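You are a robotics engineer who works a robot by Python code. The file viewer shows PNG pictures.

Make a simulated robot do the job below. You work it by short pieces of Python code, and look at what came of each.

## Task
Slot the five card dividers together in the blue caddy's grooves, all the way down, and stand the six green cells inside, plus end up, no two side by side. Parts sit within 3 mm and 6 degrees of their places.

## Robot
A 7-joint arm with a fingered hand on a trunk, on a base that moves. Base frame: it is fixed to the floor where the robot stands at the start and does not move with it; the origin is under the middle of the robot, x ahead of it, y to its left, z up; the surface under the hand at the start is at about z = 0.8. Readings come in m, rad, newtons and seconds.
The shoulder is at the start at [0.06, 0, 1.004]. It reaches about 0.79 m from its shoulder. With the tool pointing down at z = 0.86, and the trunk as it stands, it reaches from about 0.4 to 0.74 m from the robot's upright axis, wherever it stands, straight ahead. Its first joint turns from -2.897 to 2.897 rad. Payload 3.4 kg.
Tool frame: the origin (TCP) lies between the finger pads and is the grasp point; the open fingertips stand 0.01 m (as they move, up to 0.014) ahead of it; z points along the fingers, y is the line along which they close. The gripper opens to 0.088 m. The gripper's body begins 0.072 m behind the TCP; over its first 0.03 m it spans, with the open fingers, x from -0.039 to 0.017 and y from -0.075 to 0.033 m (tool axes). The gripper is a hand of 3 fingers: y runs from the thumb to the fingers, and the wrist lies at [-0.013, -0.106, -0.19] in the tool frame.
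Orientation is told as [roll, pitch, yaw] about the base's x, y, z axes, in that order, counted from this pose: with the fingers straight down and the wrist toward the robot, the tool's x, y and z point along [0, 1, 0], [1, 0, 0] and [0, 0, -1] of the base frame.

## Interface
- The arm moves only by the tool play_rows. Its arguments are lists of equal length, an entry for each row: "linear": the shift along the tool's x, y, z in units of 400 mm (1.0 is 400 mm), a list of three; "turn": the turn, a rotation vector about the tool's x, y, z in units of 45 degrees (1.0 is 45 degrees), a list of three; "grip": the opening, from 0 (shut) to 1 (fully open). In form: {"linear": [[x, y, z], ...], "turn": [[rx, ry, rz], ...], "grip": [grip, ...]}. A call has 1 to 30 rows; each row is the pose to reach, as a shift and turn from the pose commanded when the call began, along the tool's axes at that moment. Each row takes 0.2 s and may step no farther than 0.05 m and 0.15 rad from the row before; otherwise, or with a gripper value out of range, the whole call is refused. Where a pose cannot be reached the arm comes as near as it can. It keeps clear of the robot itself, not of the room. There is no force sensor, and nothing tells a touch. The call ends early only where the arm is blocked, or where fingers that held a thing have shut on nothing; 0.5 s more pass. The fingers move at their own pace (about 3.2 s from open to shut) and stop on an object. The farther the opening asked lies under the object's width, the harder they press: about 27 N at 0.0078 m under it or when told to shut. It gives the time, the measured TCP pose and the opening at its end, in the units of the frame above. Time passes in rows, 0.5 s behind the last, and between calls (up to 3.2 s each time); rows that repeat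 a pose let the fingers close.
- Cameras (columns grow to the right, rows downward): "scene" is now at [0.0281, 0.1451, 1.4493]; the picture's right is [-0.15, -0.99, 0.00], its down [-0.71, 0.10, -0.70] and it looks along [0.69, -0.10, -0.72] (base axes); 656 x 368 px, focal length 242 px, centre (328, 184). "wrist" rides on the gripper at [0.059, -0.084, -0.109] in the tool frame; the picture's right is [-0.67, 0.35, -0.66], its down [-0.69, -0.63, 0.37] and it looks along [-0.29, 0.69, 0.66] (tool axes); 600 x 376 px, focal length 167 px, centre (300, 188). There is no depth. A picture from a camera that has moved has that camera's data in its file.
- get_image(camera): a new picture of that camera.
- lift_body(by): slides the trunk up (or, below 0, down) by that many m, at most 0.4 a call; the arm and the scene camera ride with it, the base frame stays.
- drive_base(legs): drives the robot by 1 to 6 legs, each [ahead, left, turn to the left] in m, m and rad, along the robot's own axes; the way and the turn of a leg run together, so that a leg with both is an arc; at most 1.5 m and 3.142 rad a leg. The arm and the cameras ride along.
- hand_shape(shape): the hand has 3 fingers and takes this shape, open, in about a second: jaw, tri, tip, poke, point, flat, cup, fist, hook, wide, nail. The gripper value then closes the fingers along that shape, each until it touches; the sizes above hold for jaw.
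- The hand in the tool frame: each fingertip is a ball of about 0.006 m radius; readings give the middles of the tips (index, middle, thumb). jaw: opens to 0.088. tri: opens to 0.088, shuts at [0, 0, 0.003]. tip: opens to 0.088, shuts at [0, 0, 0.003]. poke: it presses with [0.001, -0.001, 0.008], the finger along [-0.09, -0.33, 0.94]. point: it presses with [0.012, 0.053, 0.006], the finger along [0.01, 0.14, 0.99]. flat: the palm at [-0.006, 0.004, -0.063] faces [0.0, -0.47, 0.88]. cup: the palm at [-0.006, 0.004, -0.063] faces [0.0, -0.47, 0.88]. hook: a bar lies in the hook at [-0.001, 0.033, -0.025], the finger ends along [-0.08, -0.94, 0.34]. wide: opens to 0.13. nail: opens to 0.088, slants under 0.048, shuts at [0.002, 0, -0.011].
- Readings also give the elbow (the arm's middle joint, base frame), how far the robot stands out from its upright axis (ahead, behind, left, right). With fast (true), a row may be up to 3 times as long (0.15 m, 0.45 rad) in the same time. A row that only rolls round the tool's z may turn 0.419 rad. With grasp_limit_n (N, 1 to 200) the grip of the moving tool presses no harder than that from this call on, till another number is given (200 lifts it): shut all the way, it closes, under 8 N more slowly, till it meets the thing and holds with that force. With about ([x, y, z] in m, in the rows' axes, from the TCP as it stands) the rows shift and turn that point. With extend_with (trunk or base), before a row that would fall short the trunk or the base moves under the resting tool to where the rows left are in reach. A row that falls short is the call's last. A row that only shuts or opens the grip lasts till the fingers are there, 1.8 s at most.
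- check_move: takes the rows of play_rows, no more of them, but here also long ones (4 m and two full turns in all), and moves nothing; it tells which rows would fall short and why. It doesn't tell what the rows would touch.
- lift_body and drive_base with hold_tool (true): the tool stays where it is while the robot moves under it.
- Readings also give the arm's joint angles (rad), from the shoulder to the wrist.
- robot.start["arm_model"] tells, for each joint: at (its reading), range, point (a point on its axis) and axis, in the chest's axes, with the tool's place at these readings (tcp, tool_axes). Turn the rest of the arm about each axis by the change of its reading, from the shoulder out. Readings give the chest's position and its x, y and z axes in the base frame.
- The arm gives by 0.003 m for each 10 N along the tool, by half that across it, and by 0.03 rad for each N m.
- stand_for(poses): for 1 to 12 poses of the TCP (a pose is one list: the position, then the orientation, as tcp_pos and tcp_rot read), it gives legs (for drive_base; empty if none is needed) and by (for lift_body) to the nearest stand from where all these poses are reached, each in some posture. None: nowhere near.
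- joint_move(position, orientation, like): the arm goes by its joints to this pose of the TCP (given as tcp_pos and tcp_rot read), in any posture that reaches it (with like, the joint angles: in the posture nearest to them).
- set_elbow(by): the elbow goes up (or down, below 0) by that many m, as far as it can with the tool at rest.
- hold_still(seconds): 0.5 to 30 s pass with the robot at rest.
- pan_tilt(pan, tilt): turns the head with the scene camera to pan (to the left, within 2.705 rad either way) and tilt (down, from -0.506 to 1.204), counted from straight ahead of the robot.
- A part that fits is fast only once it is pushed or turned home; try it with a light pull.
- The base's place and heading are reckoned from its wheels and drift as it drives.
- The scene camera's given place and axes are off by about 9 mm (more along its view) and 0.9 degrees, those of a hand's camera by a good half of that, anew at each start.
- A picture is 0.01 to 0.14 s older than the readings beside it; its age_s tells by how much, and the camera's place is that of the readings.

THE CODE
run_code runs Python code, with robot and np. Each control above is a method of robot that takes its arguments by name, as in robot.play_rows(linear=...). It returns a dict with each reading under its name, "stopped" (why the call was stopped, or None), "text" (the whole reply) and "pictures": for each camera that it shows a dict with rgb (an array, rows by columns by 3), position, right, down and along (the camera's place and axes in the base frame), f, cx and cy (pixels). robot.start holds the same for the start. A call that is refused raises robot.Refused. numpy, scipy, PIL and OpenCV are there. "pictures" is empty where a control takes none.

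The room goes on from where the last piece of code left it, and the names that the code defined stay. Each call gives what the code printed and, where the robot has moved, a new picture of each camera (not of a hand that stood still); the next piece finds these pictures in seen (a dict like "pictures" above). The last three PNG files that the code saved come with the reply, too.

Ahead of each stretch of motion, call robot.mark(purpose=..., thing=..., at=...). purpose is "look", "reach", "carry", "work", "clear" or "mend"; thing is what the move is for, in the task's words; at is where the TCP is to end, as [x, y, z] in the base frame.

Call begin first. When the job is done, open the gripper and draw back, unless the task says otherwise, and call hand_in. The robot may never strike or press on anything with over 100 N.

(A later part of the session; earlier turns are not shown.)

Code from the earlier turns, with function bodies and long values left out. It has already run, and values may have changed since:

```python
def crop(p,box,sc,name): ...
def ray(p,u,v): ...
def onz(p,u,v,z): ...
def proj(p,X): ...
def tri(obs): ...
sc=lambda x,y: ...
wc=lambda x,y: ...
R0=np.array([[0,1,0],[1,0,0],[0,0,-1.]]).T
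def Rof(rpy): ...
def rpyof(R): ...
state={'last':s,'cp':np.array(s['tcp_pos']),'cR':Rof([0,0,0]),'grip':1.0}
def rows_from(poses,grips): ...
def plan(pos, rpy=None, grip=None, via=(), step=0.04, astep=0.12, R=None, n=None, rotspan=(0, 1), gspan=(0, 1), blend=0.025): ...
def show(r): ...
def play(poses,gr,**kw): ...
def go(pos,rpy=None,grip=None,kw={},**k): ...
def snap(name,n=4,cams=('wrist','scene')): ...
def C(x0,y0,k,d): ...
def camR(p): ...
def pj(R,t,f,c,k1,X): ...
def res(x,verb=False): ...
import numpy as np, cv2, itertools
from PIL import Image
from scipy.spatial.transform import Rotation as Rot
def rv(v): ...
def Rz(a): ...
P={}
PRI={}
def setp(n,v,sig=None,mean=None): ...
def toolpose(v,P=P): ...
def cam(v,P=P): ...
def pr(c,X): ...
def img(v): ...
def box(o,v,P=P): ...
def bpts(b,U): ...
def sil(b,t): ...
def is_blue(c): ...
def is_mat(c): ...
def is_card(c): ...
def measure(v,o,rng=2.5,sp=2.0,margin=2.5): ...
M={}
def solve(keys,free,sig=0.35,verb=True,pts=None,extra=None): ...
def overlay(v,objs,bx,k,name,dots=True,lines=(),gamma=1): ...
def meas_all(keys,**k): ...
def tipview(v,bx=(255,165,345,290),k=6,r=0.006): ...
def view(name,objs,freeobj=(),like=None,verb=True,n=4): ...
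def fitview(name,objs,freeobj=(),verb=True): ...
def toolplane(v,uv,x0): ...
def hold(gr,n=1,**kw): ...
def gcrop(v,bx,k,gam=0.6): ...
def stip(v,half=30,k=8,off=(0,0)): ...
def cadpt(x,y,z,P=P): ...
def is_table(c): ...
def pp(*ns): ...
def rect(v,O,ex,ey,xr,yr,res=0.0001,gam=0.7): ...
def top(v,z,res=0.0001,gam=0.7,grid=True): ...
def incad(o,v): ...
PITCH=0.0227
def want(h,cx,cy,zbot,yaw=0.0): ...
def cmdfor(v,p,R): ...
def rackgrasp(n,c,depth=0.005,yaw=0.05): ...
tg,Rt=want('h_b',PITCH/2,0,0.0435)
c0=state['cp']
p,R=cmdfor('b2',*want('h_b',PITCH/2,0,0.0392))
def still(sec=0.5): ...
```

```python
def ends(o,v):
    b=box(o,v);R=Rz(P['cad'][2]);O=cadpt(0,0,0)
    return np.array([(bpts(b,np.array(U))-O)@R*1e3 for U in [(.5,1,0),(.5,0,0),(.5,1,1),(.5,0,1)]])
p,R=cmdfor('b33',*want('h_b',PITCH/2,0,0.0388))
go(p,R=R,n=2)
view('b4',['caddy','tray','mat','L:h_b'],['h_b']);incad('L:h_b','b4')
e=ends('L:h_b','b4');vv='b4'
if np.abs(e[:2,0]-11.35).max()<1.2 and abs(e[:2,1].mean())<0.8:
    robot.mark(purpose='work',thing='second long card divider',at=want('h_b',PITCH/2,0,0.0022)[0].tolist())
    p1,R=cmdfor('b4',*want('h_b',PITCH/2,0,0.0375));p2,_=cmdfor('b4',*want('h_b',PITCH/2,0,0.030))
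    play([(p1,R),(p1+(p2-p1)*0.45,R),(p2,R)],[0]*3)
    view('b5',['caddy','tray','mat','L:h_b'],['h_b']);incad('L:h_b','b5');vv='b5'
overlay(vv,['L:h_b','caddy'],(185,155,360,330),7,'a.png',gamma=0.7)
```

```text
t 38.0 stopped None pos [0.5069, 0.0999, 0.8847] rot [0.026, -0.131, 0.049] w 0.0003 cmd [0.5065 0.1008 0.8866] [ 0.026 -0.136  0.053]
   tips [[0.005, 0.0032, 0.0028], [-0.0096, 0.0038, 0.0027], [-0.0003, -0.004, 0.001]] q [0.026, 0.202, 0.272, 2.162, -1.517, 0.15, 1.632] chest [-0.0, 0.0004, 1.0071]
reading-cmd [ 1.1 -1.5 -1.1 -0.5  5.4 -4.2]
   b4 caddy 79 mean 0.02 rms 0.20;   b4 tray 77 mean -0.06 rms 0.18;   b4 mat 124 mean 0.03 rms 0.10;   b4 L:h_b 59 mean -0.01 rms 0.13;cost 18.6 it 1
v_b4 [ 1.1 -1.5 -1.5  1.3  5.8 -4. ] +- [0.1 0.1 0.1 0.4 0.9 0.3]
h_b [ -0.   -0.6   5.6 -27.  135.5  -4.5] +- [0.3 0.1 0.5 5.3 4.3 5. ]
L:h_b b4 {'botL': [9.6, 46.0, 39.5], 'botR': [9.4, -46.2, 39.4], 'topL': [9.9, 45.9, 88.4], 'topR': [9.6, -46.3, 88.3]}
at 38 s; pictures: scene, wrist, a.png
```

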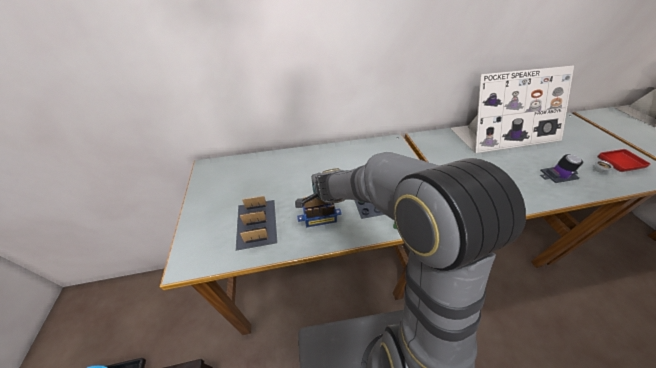

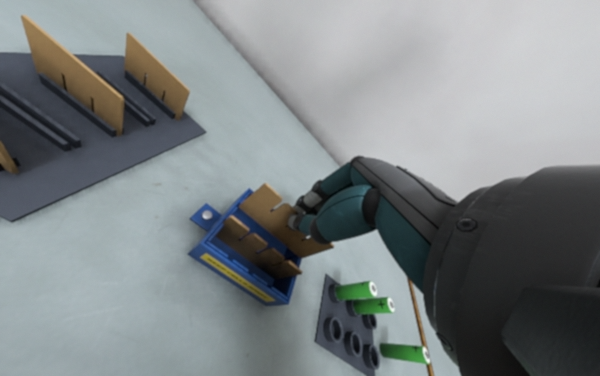

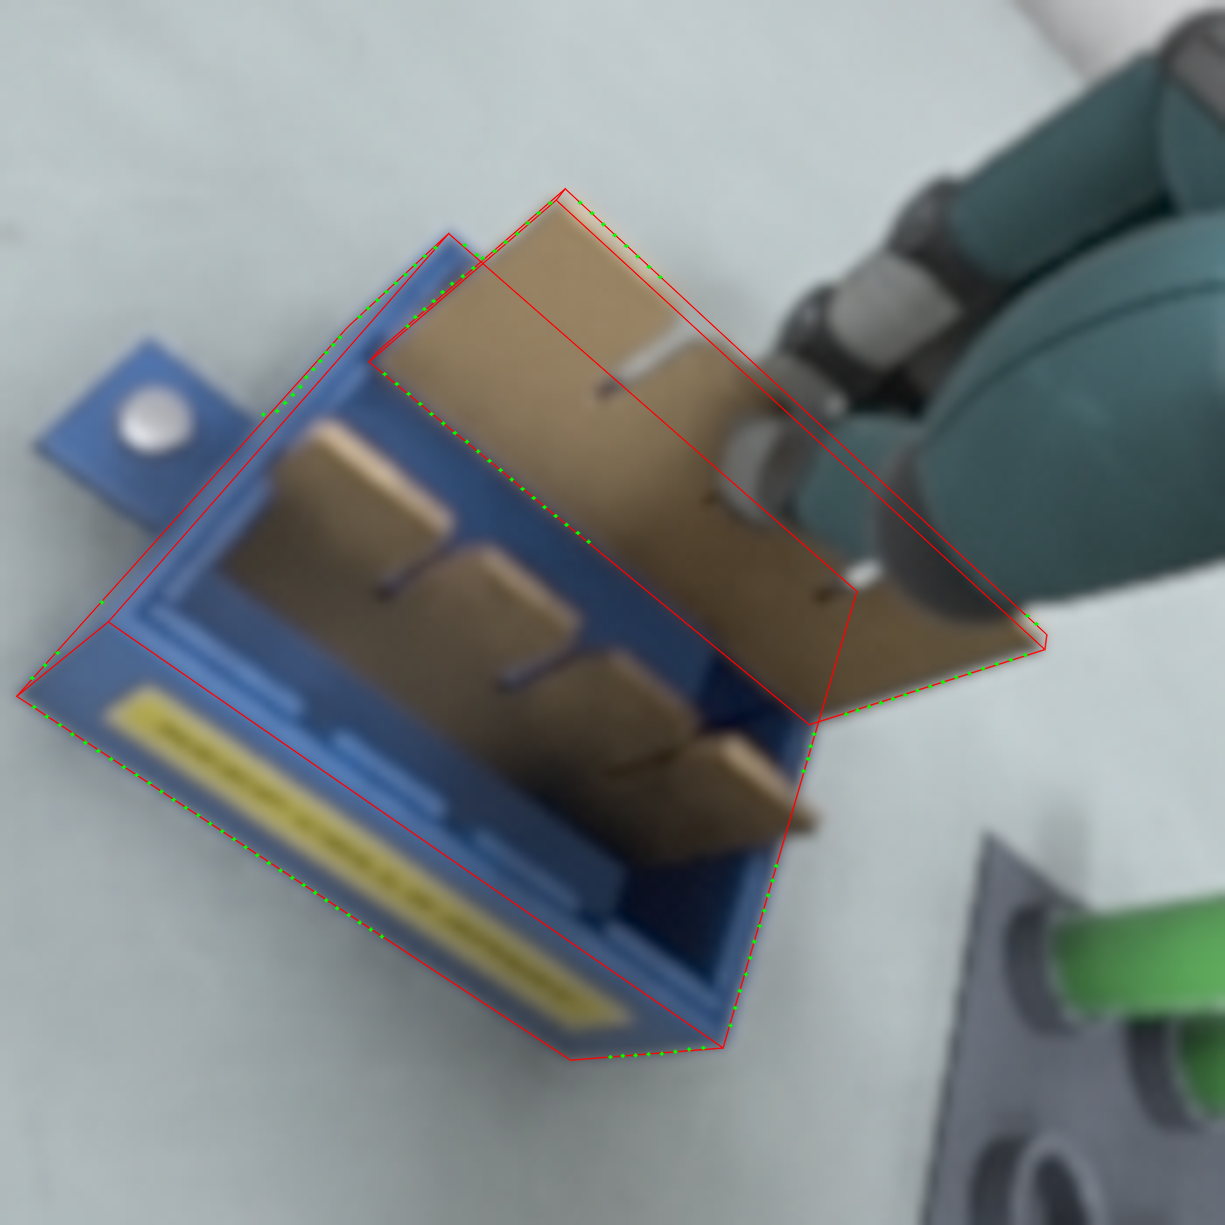

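```python
robot.mark(purpose='work',thing='second long card divider',at=want('h_b',PITCH/2,0,0.0022)[0].tolist())
c0=state['cp'];R=state['cR']
play([(c0+[0.0015,0.0001,-0.0008],R),(c0+[0.0015,0.0001,-0.004],R),(c0+[0.0015,0.0001,-0.008],R)],[0]*3)
view('b5',['caddy','tray','mat','L:h_b'],['h_b']);incad('L:h_b','b5')
overlay('b5',['L:h_b','caddy'],(185,155,360,330),7,'a.png',gamma=0.7)
```

```text
t 39.0 stopped None pos [0.5079, 0.1009, 0.879] rot [0.026, -0.133, 0.049] w 0.0003 cmd [0.508  0.1009 0.8786] [ 0.026 -0.136  0.053]
   tips [[0.005, 0.0032, 0.0028], [-0.0096, 0.0038, 0.0027], [-0.0003, -0.004, 0.001]] q [0.014, 0.227, 0.262, 2.161, -1.669, 0.157, 1.782] chest [-0.0, 0.0002, 1.0071]
reading-cmd [ 0.4 -0.5  0.1 -0.4  3.4 -4.2]
   b5 caddy 82 mean -0.04 rms 0.10;   b5 tray 74 mean -0.08 rms 0.22;   b5 mat 119 mean -0.00 rms 0.09;   b5 L:h_b 53 mean 0.01 rms 0.17;cost 16.5 it 1
v_b5 [ 1.1 -1.  -0.6  0.1  4.  -5. ] +- [0.1 0.1 0.1 0.4 0.9 0.4]
h_b [  0.3  -1.3   5.2   6.8 118.4  -0. ] +- [0.4 0.1 0.5 5.8 4.9 5.3]
L:h_b b5 {'botL': [12.1, 47.3, 33.6], 'botR': [12.4, -44.9, 30.6], 'topL': [11.4, 45.6, 82.6], 'topR': [11.7, -46.5, 79.5]}
at 39 s; pictures: scene, wrist, a.png
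```

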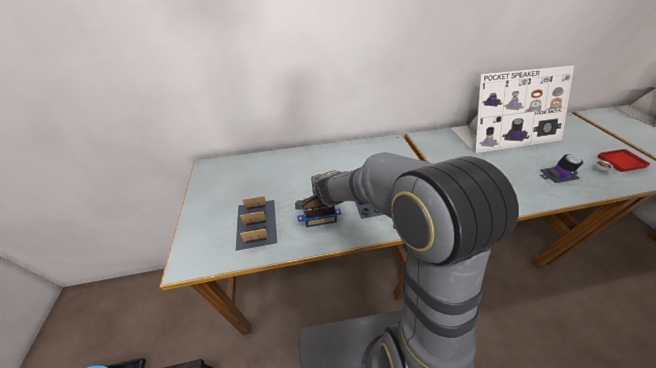

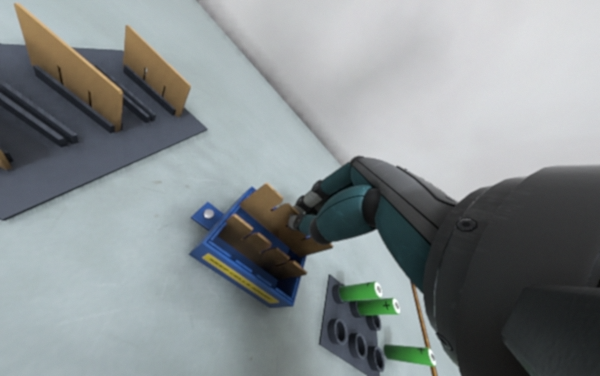

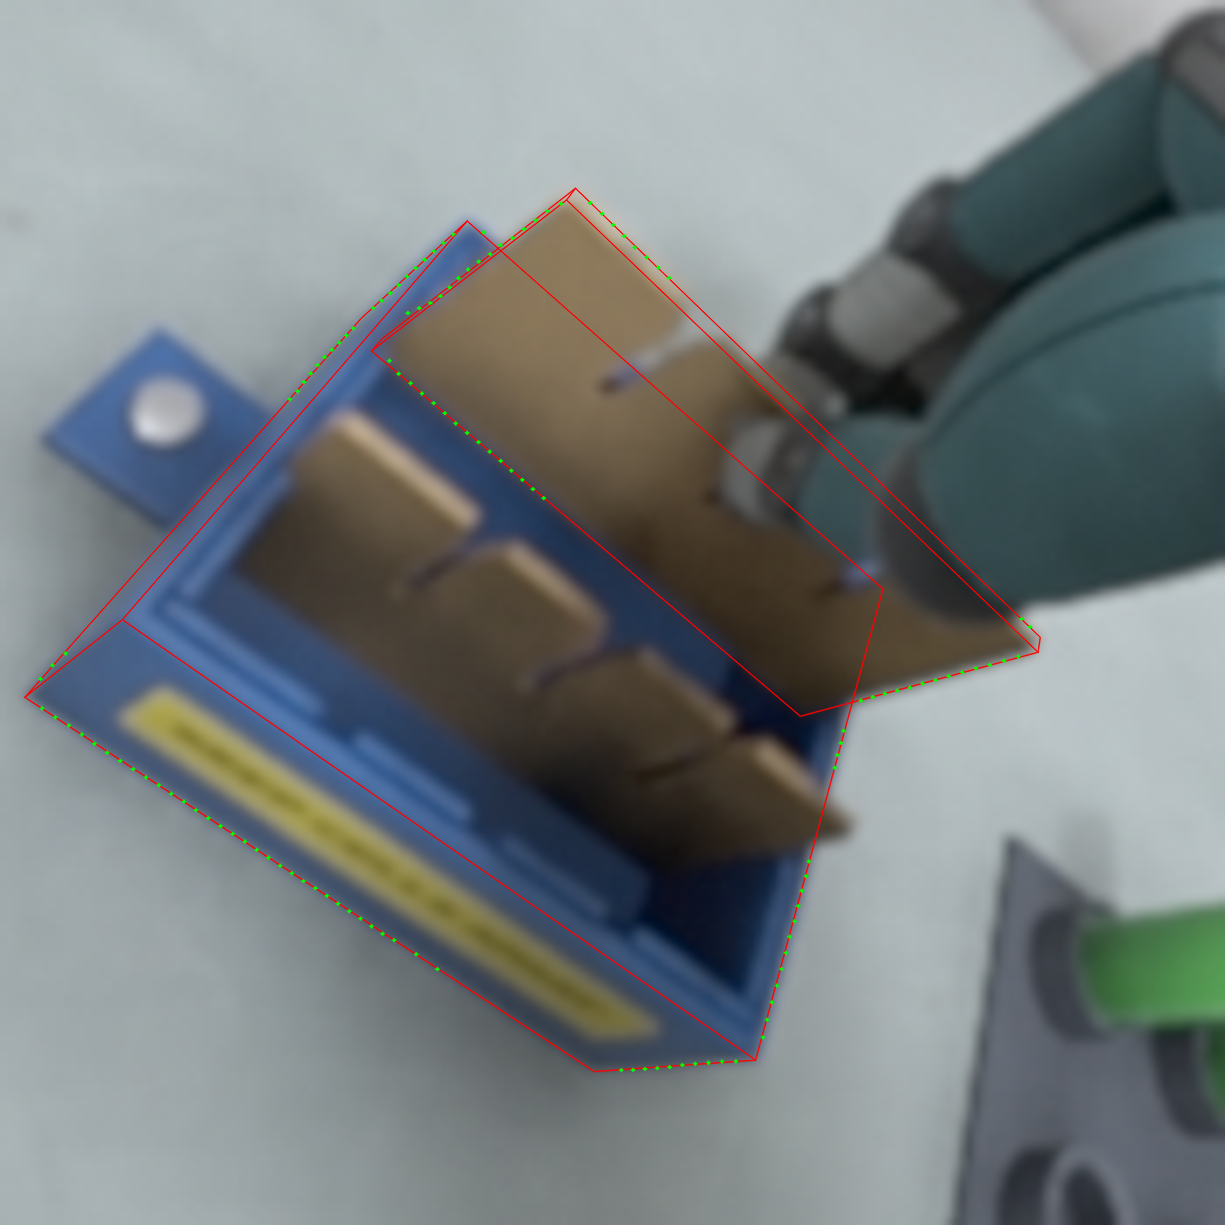

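```python
p1,R=cmdfor('b5',*want('h_b',PITCH/2+0.0003,0,0.0320));p2,_=cmdfor('b5',*want('h_b',PITCH/2+0.0003,0,0.025))
play([(p1,R),(p1+(p2-p1)*0.45,R),(p2,R)],[0]*3)
view('b6',['caddy','tray','mat','L:h_b'],['h_b']);incad('L:h_b','b6')
overlay('b6',['L:h_b','caddy'],(185,155,360,330),7,'a.png',gamma=0.7)
```

```text
t 40.1 stopped None pos [0.5085, 0.097, 0.8713] rot [-0.005, -0.131, 0.045] w 0.0003 cmd [0.508  0.1012 0.8715] [-0.007 -0.122  0.054]
   tips [[0.005, 0.0032, 0.0028], [-0.0096, 0.0038, 0.0027], [-0.0013, -0.0044, 0.0009]] q [0.003, 0.246, 0.262, 2.159, -1.716, 0.195, 1.82] chest [-0.0002, -0.001, 1.007]
reading-cmd [ 0.3 -4.8  0.2  2.6 -8.5 -9.2]
   b6 caddy 90 mean -0.04 rms 0.14;   b6 tray 77 mean -0.06 rms 0.13;   b6 mat 113 mean -0.01 rms 0.08;   b6 L:h_b 53 mean -0.08 rms 0.38;cost 25.6 it 3
v_b6 [ 1.3 -4.7  0.3  4.3 -9.  -9.6] +- [0.1 0.1 0.1 0.4 0.8 0.3]
h_b [  0.4  -3.1   5.7 148.4 118.8  -1.7] +- [0.4 0.1 0.5 5.5 5.7 4.9]
L:h_b b6 {'botL': [12.2, 47.2, 33.5], 'botR': [12.6, -44.0, 20.2], 'topL': [11.6, 40.1, 81.9], 'topR': [11.9, -51.1, 68.6]}
at 40 s; pictures: scene, wrist, a.png
```

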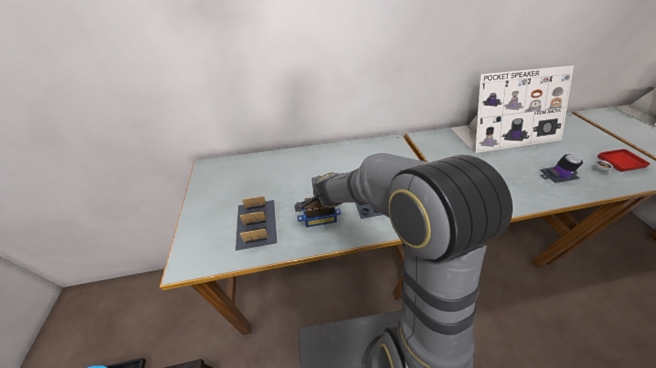

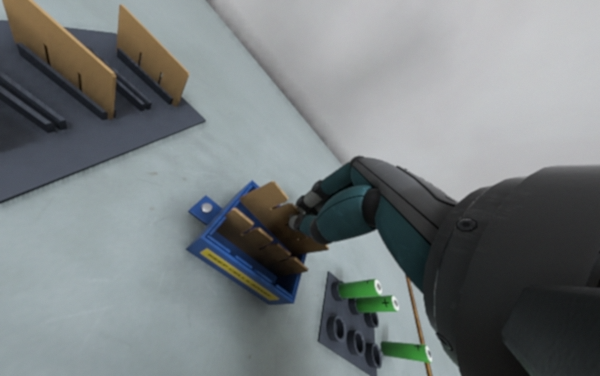

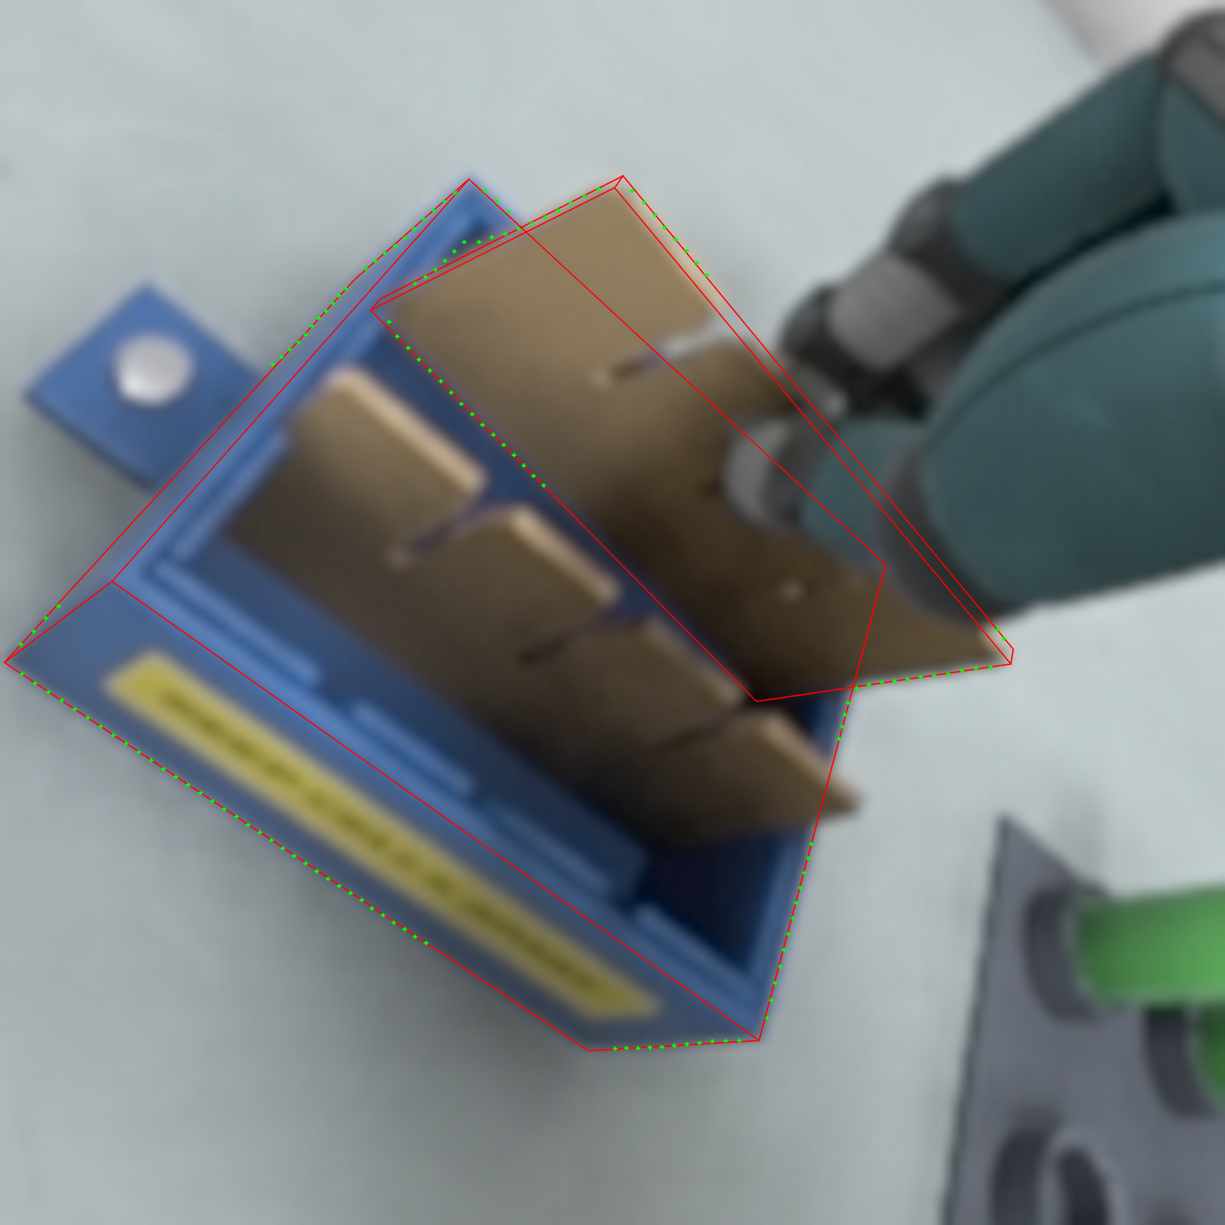

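```python
setp('p1',np.r_[cadpt(-PITCH/2,0,0.0513),0,0,P['cad'][2]],[.003,.003,.001,.003,.02,.02])
ks=[(v,'L:p1') for v in ['b2','b3','b4','b5','b0','b1']]
for it in range(3):
    meas_all(ks,rng=2)
    for k in ks: m=M[k];M[k]=m[(m[:,2]>0.75)|((m[:,2]<0.001)&(m[:,1]<0.85)&(m[:,1]>0.1)&(k[0] not in('b0','b1')))]
    solve(ks,['p1'],verb=it==2,pts=[],extra=[])
incad('L:p1','b2')
overlay('b2',['L:p1','caddy'],(190,160,360,330),7,'a.png',gamma=0.7)
overlay('b0',['L:p1','caddy'],(310,285,420,376),9,'b.png',gamma=0.7)
Image.fromarray(top('a6',P['cadD'][2])).save('c.png')
```

```text
b2 L:p1 22 mean -0.19 rms 0.16;   b3 L:p1 28 mean 0.10 rms 0.26;   b4 L:p1 24 mean 0.06 rms 0.28;   b5 L:p1 18 mean 0.13 rms 0.29;   b0 L:p1 4 mean 0.08 rms 0.16;   b1 L:p1 4 mean 0.28 rms 0.03;cost 14.0 it 2
p1 [485.9  98.4 854.4   2.8  21.8  48.8] +- [ 0.1  0.1  0.2  2.5 17.4  1.6]
L:p1 b2 {'botL': [-12.2, 47.0, 3.5], 'botR': [-12.2, -45.2, 3.2], 'topL': [-11.1, 46.8, 52.4], 'topR': [-11.2, -45.4, 52.1]}
at 40 s; pictures: a.png, b.png, c.png
```

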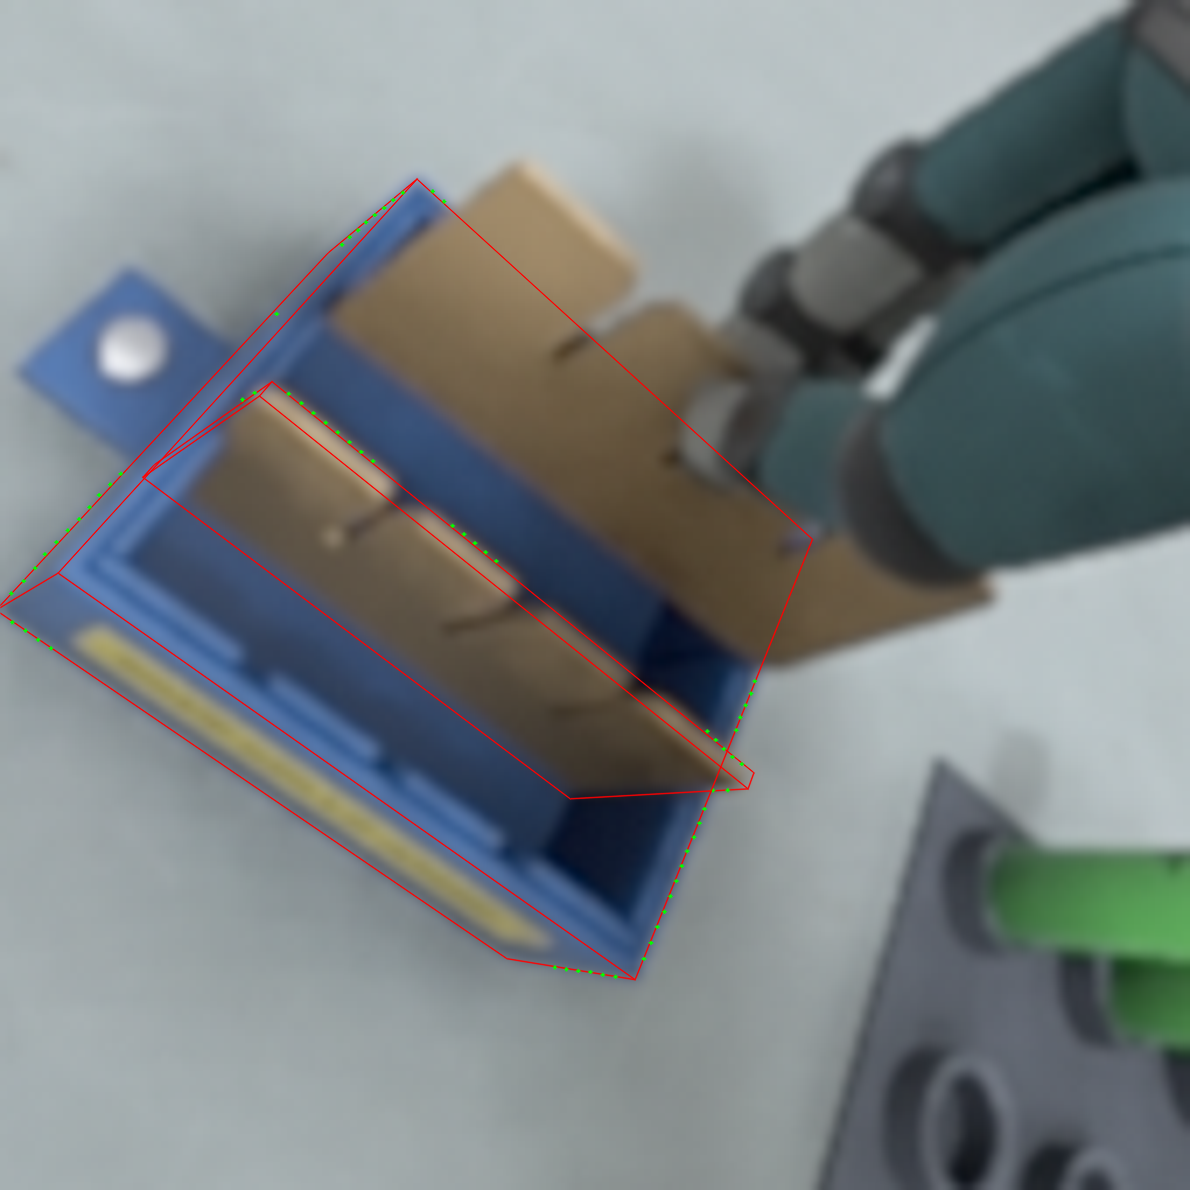

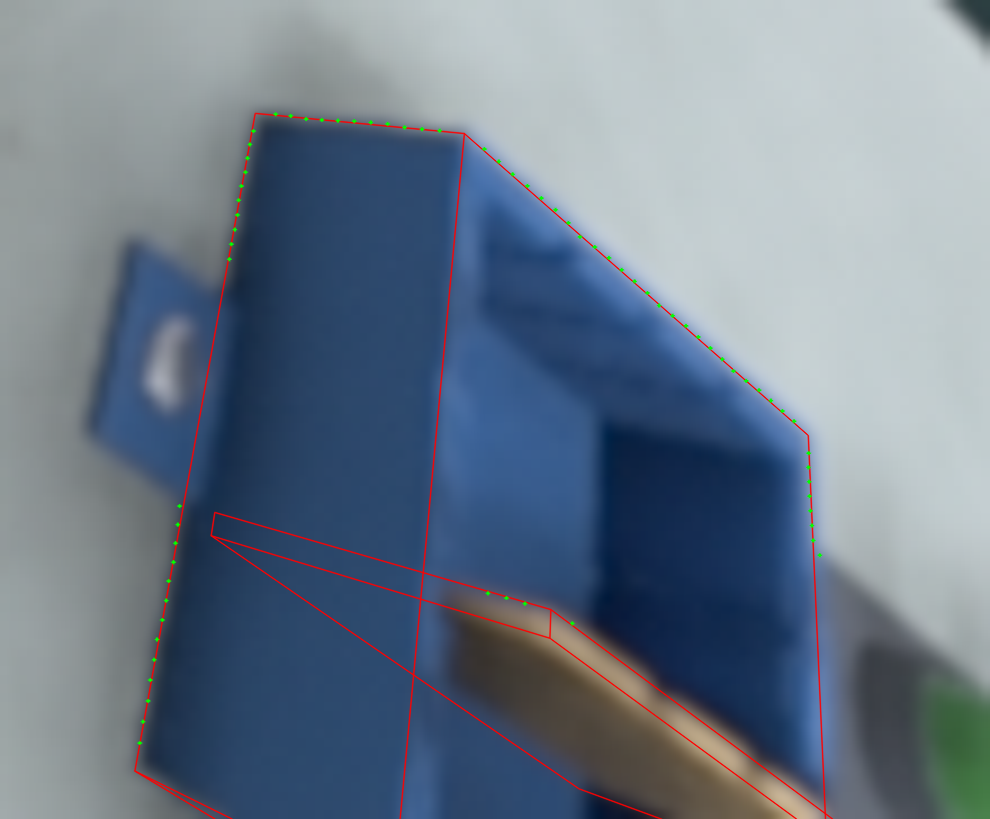

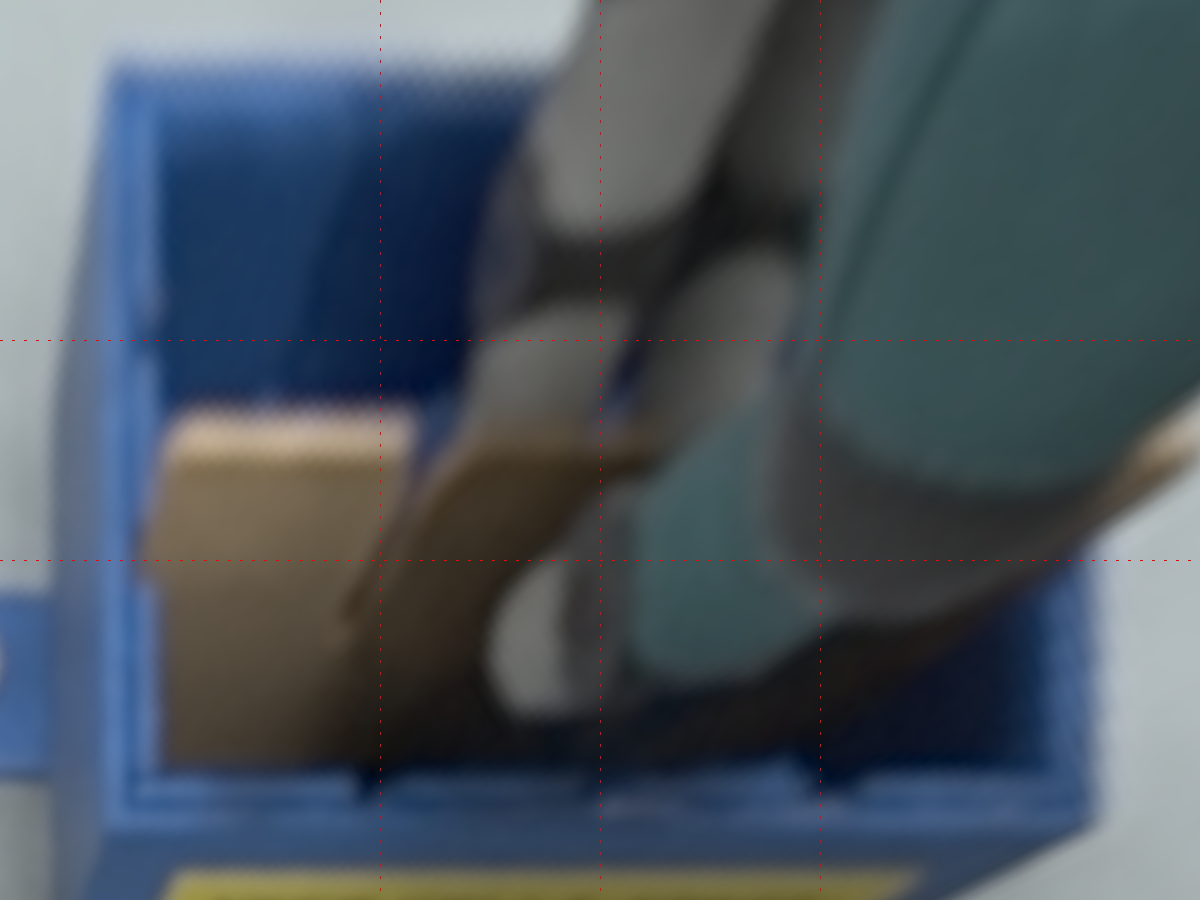

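```python
def toolfor(h,pc,Rc):
    q=P[h];Rb=Rc@rv(q[3:]).T;return pc-Rb@q[:3],Rb@R0
E0=np.array([1.1,-1.2,-1.6,0.5,3,-3])*1e-3
def cmdE(p,R,E=None):
    E=E0 if E is None else E
    return p-E[:3],rv(E[3:]).T@R
b=box('L:h_b','b6');A0=bpts(b,np.array([.5,1,0]));loc=b[1].T@(A0-b[0]);A1=cadpt(0.0122,0.0457,0.0352)
Rc1=Rz(P['cad'][2]);w=Rot.from_matrix(Rc1@b[1].T).as_rotvec()
poses=[]
for f,fy in [(0.08,0),(0.35,0.1),(0.7,0.5),(0.92,0.9),(1,1)]:
    Rc=rv(w*f)@b[1];A=A0+(A1-A0)*[f,fy,f]
    poses.append(cmdE(*toolfor('h_b',A-Rc@loc,Rc)))
robot.mark(purpose='mend',thing='second long card divider',at=poses[-1][0].tolist())
play(poses,[0]*5)
PRI['h_b']=(P['h_b'].copy(),np.array([0.001,0.002,0.001,0.05,0.08,0.05]))
view('b7',['caddy','tray','mat','L:h_b'],['h_b']);incad('L:h_b','b7')
overlay('b7',['L:h_b','caddy'],(175,145,360,330),6,'a.png',gamma=0.7)
```

```text
t 41.6 stopped None pos [0.5085, 0.1025, 0.8799] rot [-0.149, -0.117, 0.064] w 0.0003 cmd [0.5083 0.1019 0.8818] [-0.15  -0.121  0.063]
   tips [[0.005, 0.0032, 0.0028], [-0.0116, 0.0041, 0.0029], [-0.0004, -0.0046, 0.0008]] q [-0.054, 0.251, 0.291, 2.114, -1.454, 0.36, 1.508] chest [-0.0001, 0.0005, 1.006]
reading-cmd [ 0.4 -0.4 -1.8  0.6  4.3  1.4]
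   b7 caddy 87 mean -0.17 rms 0.15;   b7 tray 80 mean -0.03 rms 0.09;   b7 mat 93 mean -0.05 rms 0.08;   b7 L:h_b 29 mean -0.05 rms 0.45;cost 23.3 it 2
v_b7 [ 1.4 -0.5 -1.8  2.8  3.7  2.2] +- [0.1 0.1 0.1 0.5 0.9 0.4]
h_b [  0.5  -2.6   5.7 137.1 238.4  -6.6] +- [ 0.9  0.5  1.  15.5 19.2 13.9]
L:h_b b7 {'botL': [7.1, 46.5, 34.9], 'botR': [6.3, -45.7, 35.7], 'topL': [12.9, 46.9, 83.5], 'topR': [12.2, -45.3, 84.3]}
at 42 s; pictures: scene, wrist, a.png
```

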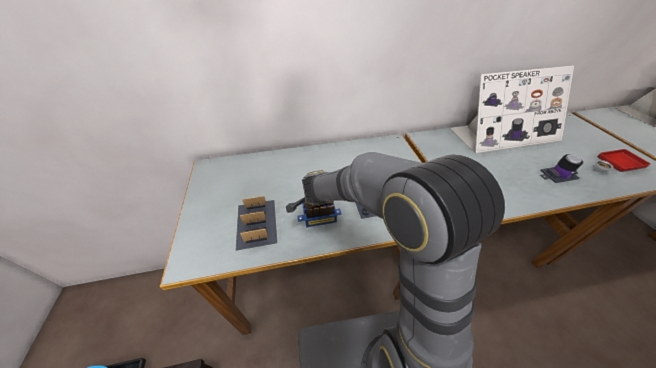

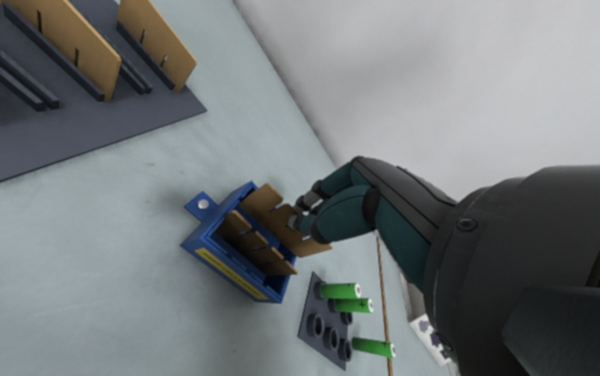

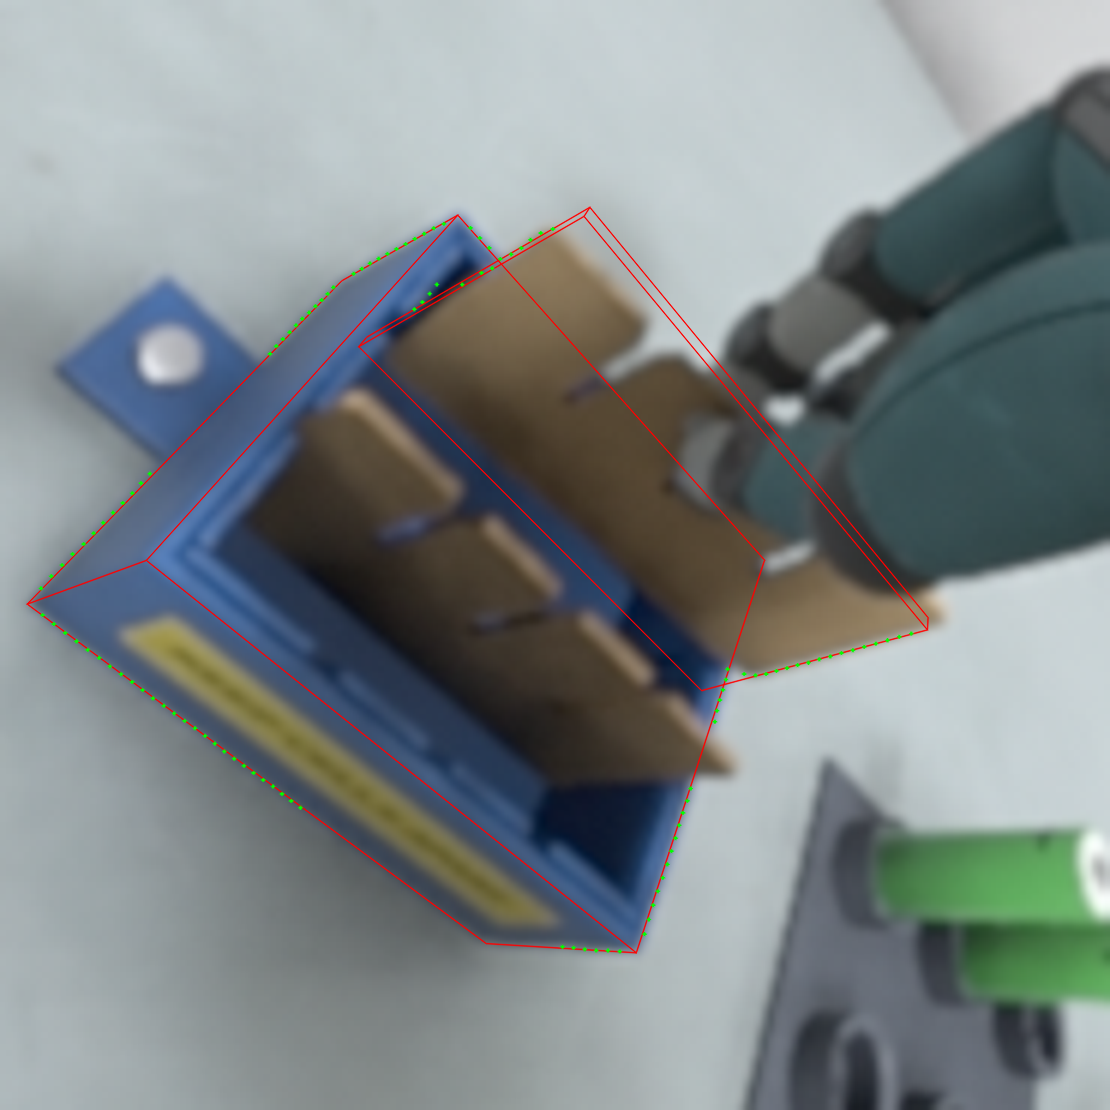

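```python
def refit(v,o,starts,verb=True):
    h=o[2:];best=None
    for s_ in starts:
        P[h]=np.array(s_,float)
        for it,rng in enumerate([4,3,2,2]):
            meas_all([(v,o)],rng=rng)
            if len(M[v,o])<6: break
            solve([(v,o)],[h],verb=False,pts=[],extra=[],sig=[1.5,0.8,0.4,0.35][it])
        m=M[v,o]
        if not len(m): continue
        e=((pr(cam(v),bpts(box(o,v),m[:,:3]))-m[:,3:5])*m[:,5:]).sum(1);sc_=np.exp(-e**2/0.3).sum()
        if best is None or sc_>best[0]: best=(sc_,P[h].copy(),m)
    P[h]=best[1];M[v,o]=best[2]
    if verb: print('score',round(best[0],1),len(best[2]));pp(h);incad(o,v)
PRI['h_b']=(np.array([-0.0003,-0.0006,0.0056,0,0.12,0]),np.array([0.001,0.003,0.001,0.1,0.1,0.05]))
refit('b7','L:h_b',[[0,-0.0006,0.0056,a,b,0] for a in(-0.03,0.01,0.05) for b in(0.08,0.135)])
overlay('b7',['L:h_b','caddy'],(175,145,360,330),6,'a.png',gamma=0.7)
```

```text
score 32.0 36
h_b [-0.3, -1.3, 5.7, 9.8, 128.4, -6.6]
L:h_b b7 {'botL': [11.7, 41.1, 28.9], 'botR': [11.0, -50.2, 41.4], 'topL': [12.2, 47.7, 77.4], 'topR': [11.5, -43.6, 89.9]}
at 42 s; pictures: a.png
```

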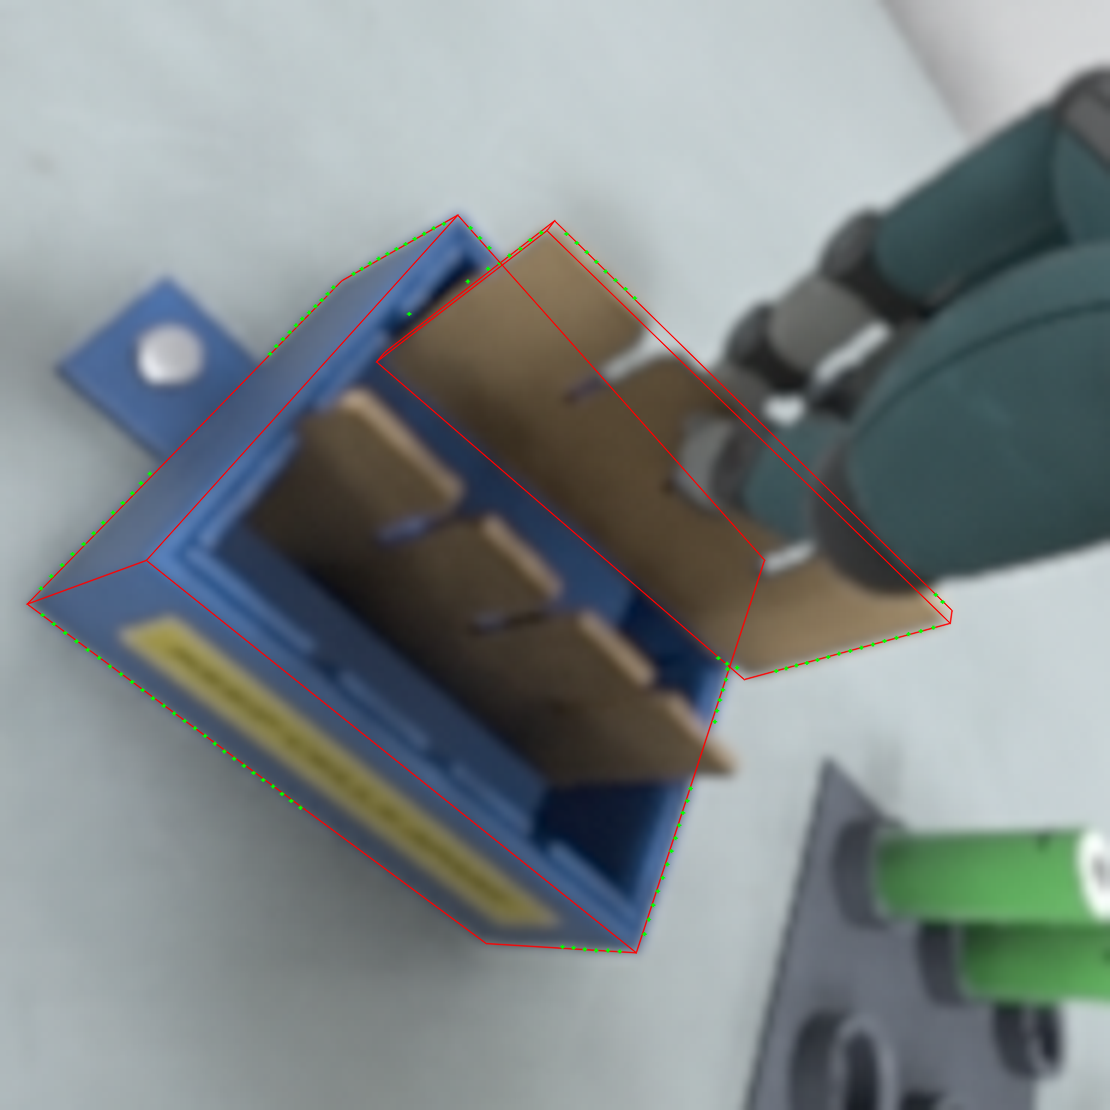

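```python
p,R=cmdE(*want('h_b',0.0122,-0.0005,0.0385),E=np.array([1.2,-1.1,-1.7,1,4,-2])*1e-3)
robot.mark(purpose='mend',thing='second long card divider',at=p.tolist())
go(p,R=R,n=4,rotspan=(0.1,1))
view('b8',['caddy','tray','mat'],verb=False)
refit('b8','L:h_b',[[0,-0.0006,0.0056,a,b,0] for a in(-0.03,0.01,0.05) for b in(0.1,0.135)])
overlay('b8',['L:h_b','caddy'],(175,145,360,330),6,'a.png',gamma=0.7)
Image.fromarray(top('b8',P['cadD'][2])).save('c.png')
```

```text
t 43.0 stopped None pos [0.5103, 0.1012, 0.8849] rot [-0.01, -0.128, 0.06] w 0.0003 cmd [0.5091 0.1008 0.8857] [-0.012 -0.132  0.058]
   tips [[0.005, 0.0032, 0.0028], [-0.0076, 0.0042, 0.0032], [0.0003, -0.004, 0.0015]] q [0.002, 0.213, 0.265, 2.147, -1.463, 0.188, 1.56] chest [-0.0001, 0.0004, 1.006]
reading-cmd [ 0.2 -0.1 -0.3  1.3  4.3  1.7]
score 55.3 59
h_b [0.1, -0.9, 5.4, 40.3, 142.5, 44.7]
L:h_b b8 {'botL': [8.7, 47.8, 40.5], 'botR': [13.8, -44.2, 37.9], 'topL': [9.4, 46.5, 89.4], 'topR': [14.5, -45.5, 86.8]}
at 43 s; pictures: scene, wrist, a.png, c.png
```

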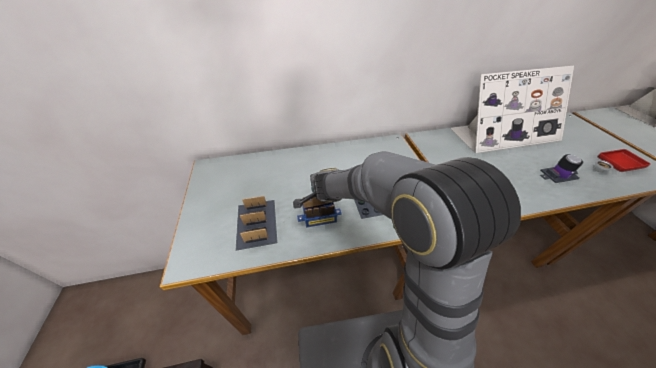

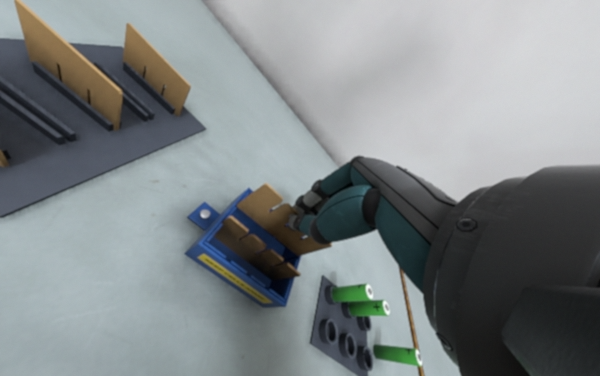

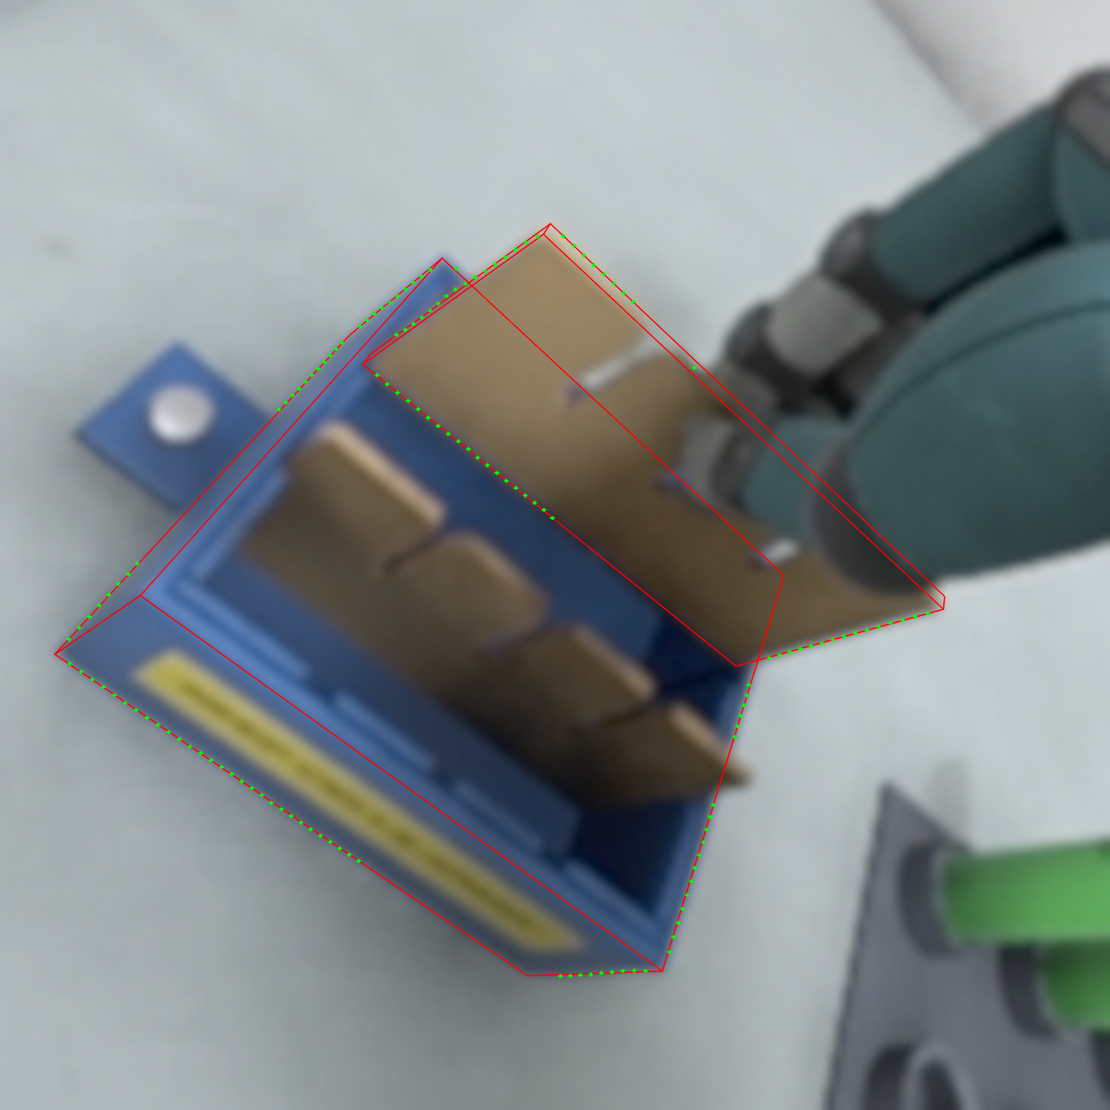

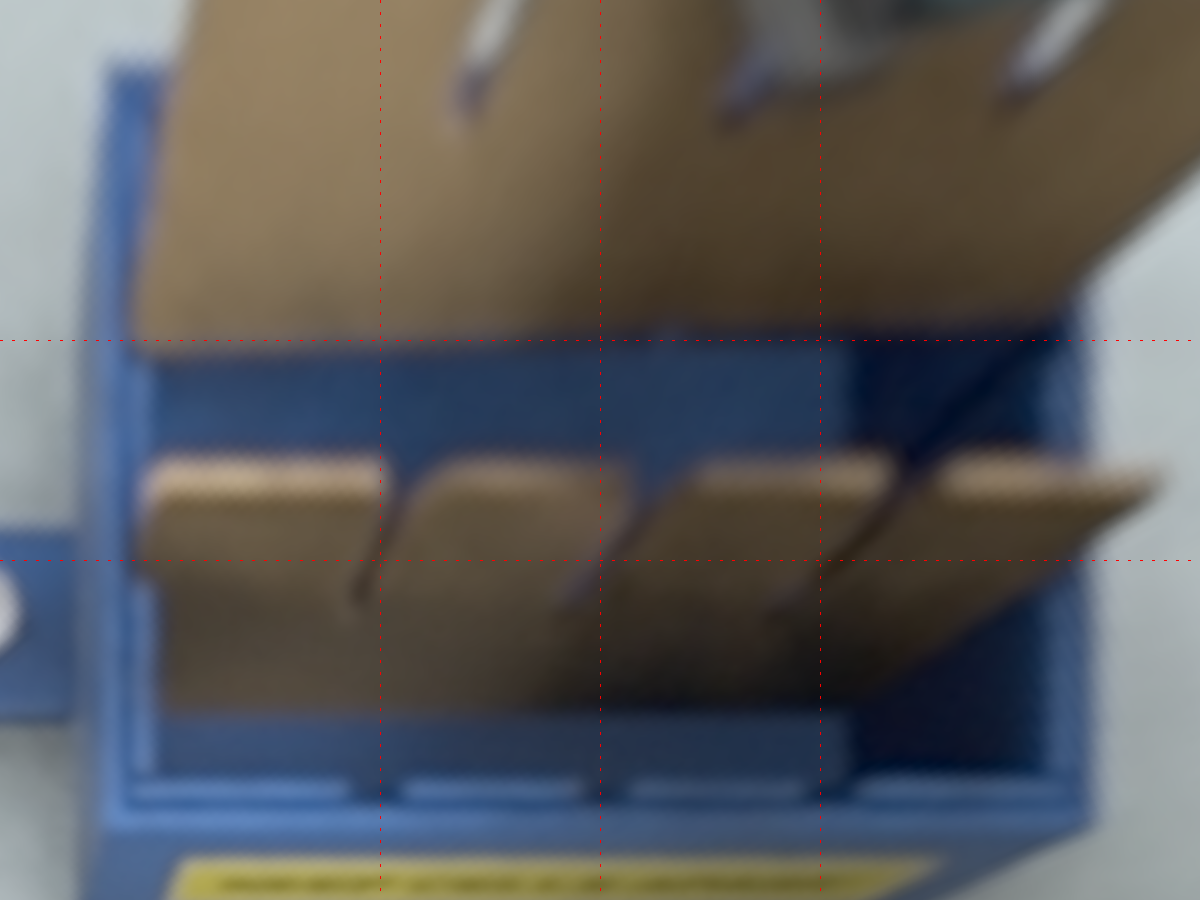

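```python
r=hold(0.0,2,grasp_limit_n=8)
view('b9',['caddy','tray','mat'],verb=False)
refit('b9','L:h_b',[[0,-0.0006,0.0056,a,b,c] for a in(-0.02,0.04) for b in(0.03,0.08,0.135) for c in (0,0.04)])
overlay('b9',['L:h_b','caddy'],(175,145,360,330),6,'a.png',gamma=0.7)
```

```text
t 44.0 stopped None pos [0.5103, 0.1013, 0.8848] rot [-0.012, -0.128, 0.06] w 0.0003 cmd [0.5091 0.1008 0.8857] [-0.012 -0.132  0.058]
   tips [[0.0051, 0.0039, 0.0029], [-0.0092, 0.0045, 0.003], [0.0, -0.0063, 0.0022]] q [0.0, 0.213, 0.265, 2.147, -1.463, 0.19, 1.56] chest [-0.0002, 0.0004, 1.006]
reading-cmd [ 0.2  0.1 -0.4 -0.7  4.2  1.5]
score 55.1 60
h_b [-0.9, -1.1, 4.7, 16.3, 90.5, 17.3]
L:h_b b9 {'botL': [11.7, 46.8, 38.6], 'botR': [14.2, -45.3, 38.2], 'topL': [9.8, 46.6, 87.5], 'topR': [12.4, -45.6, 87.1]}
at 44 s; pictures: scene, wrist, a.png
```

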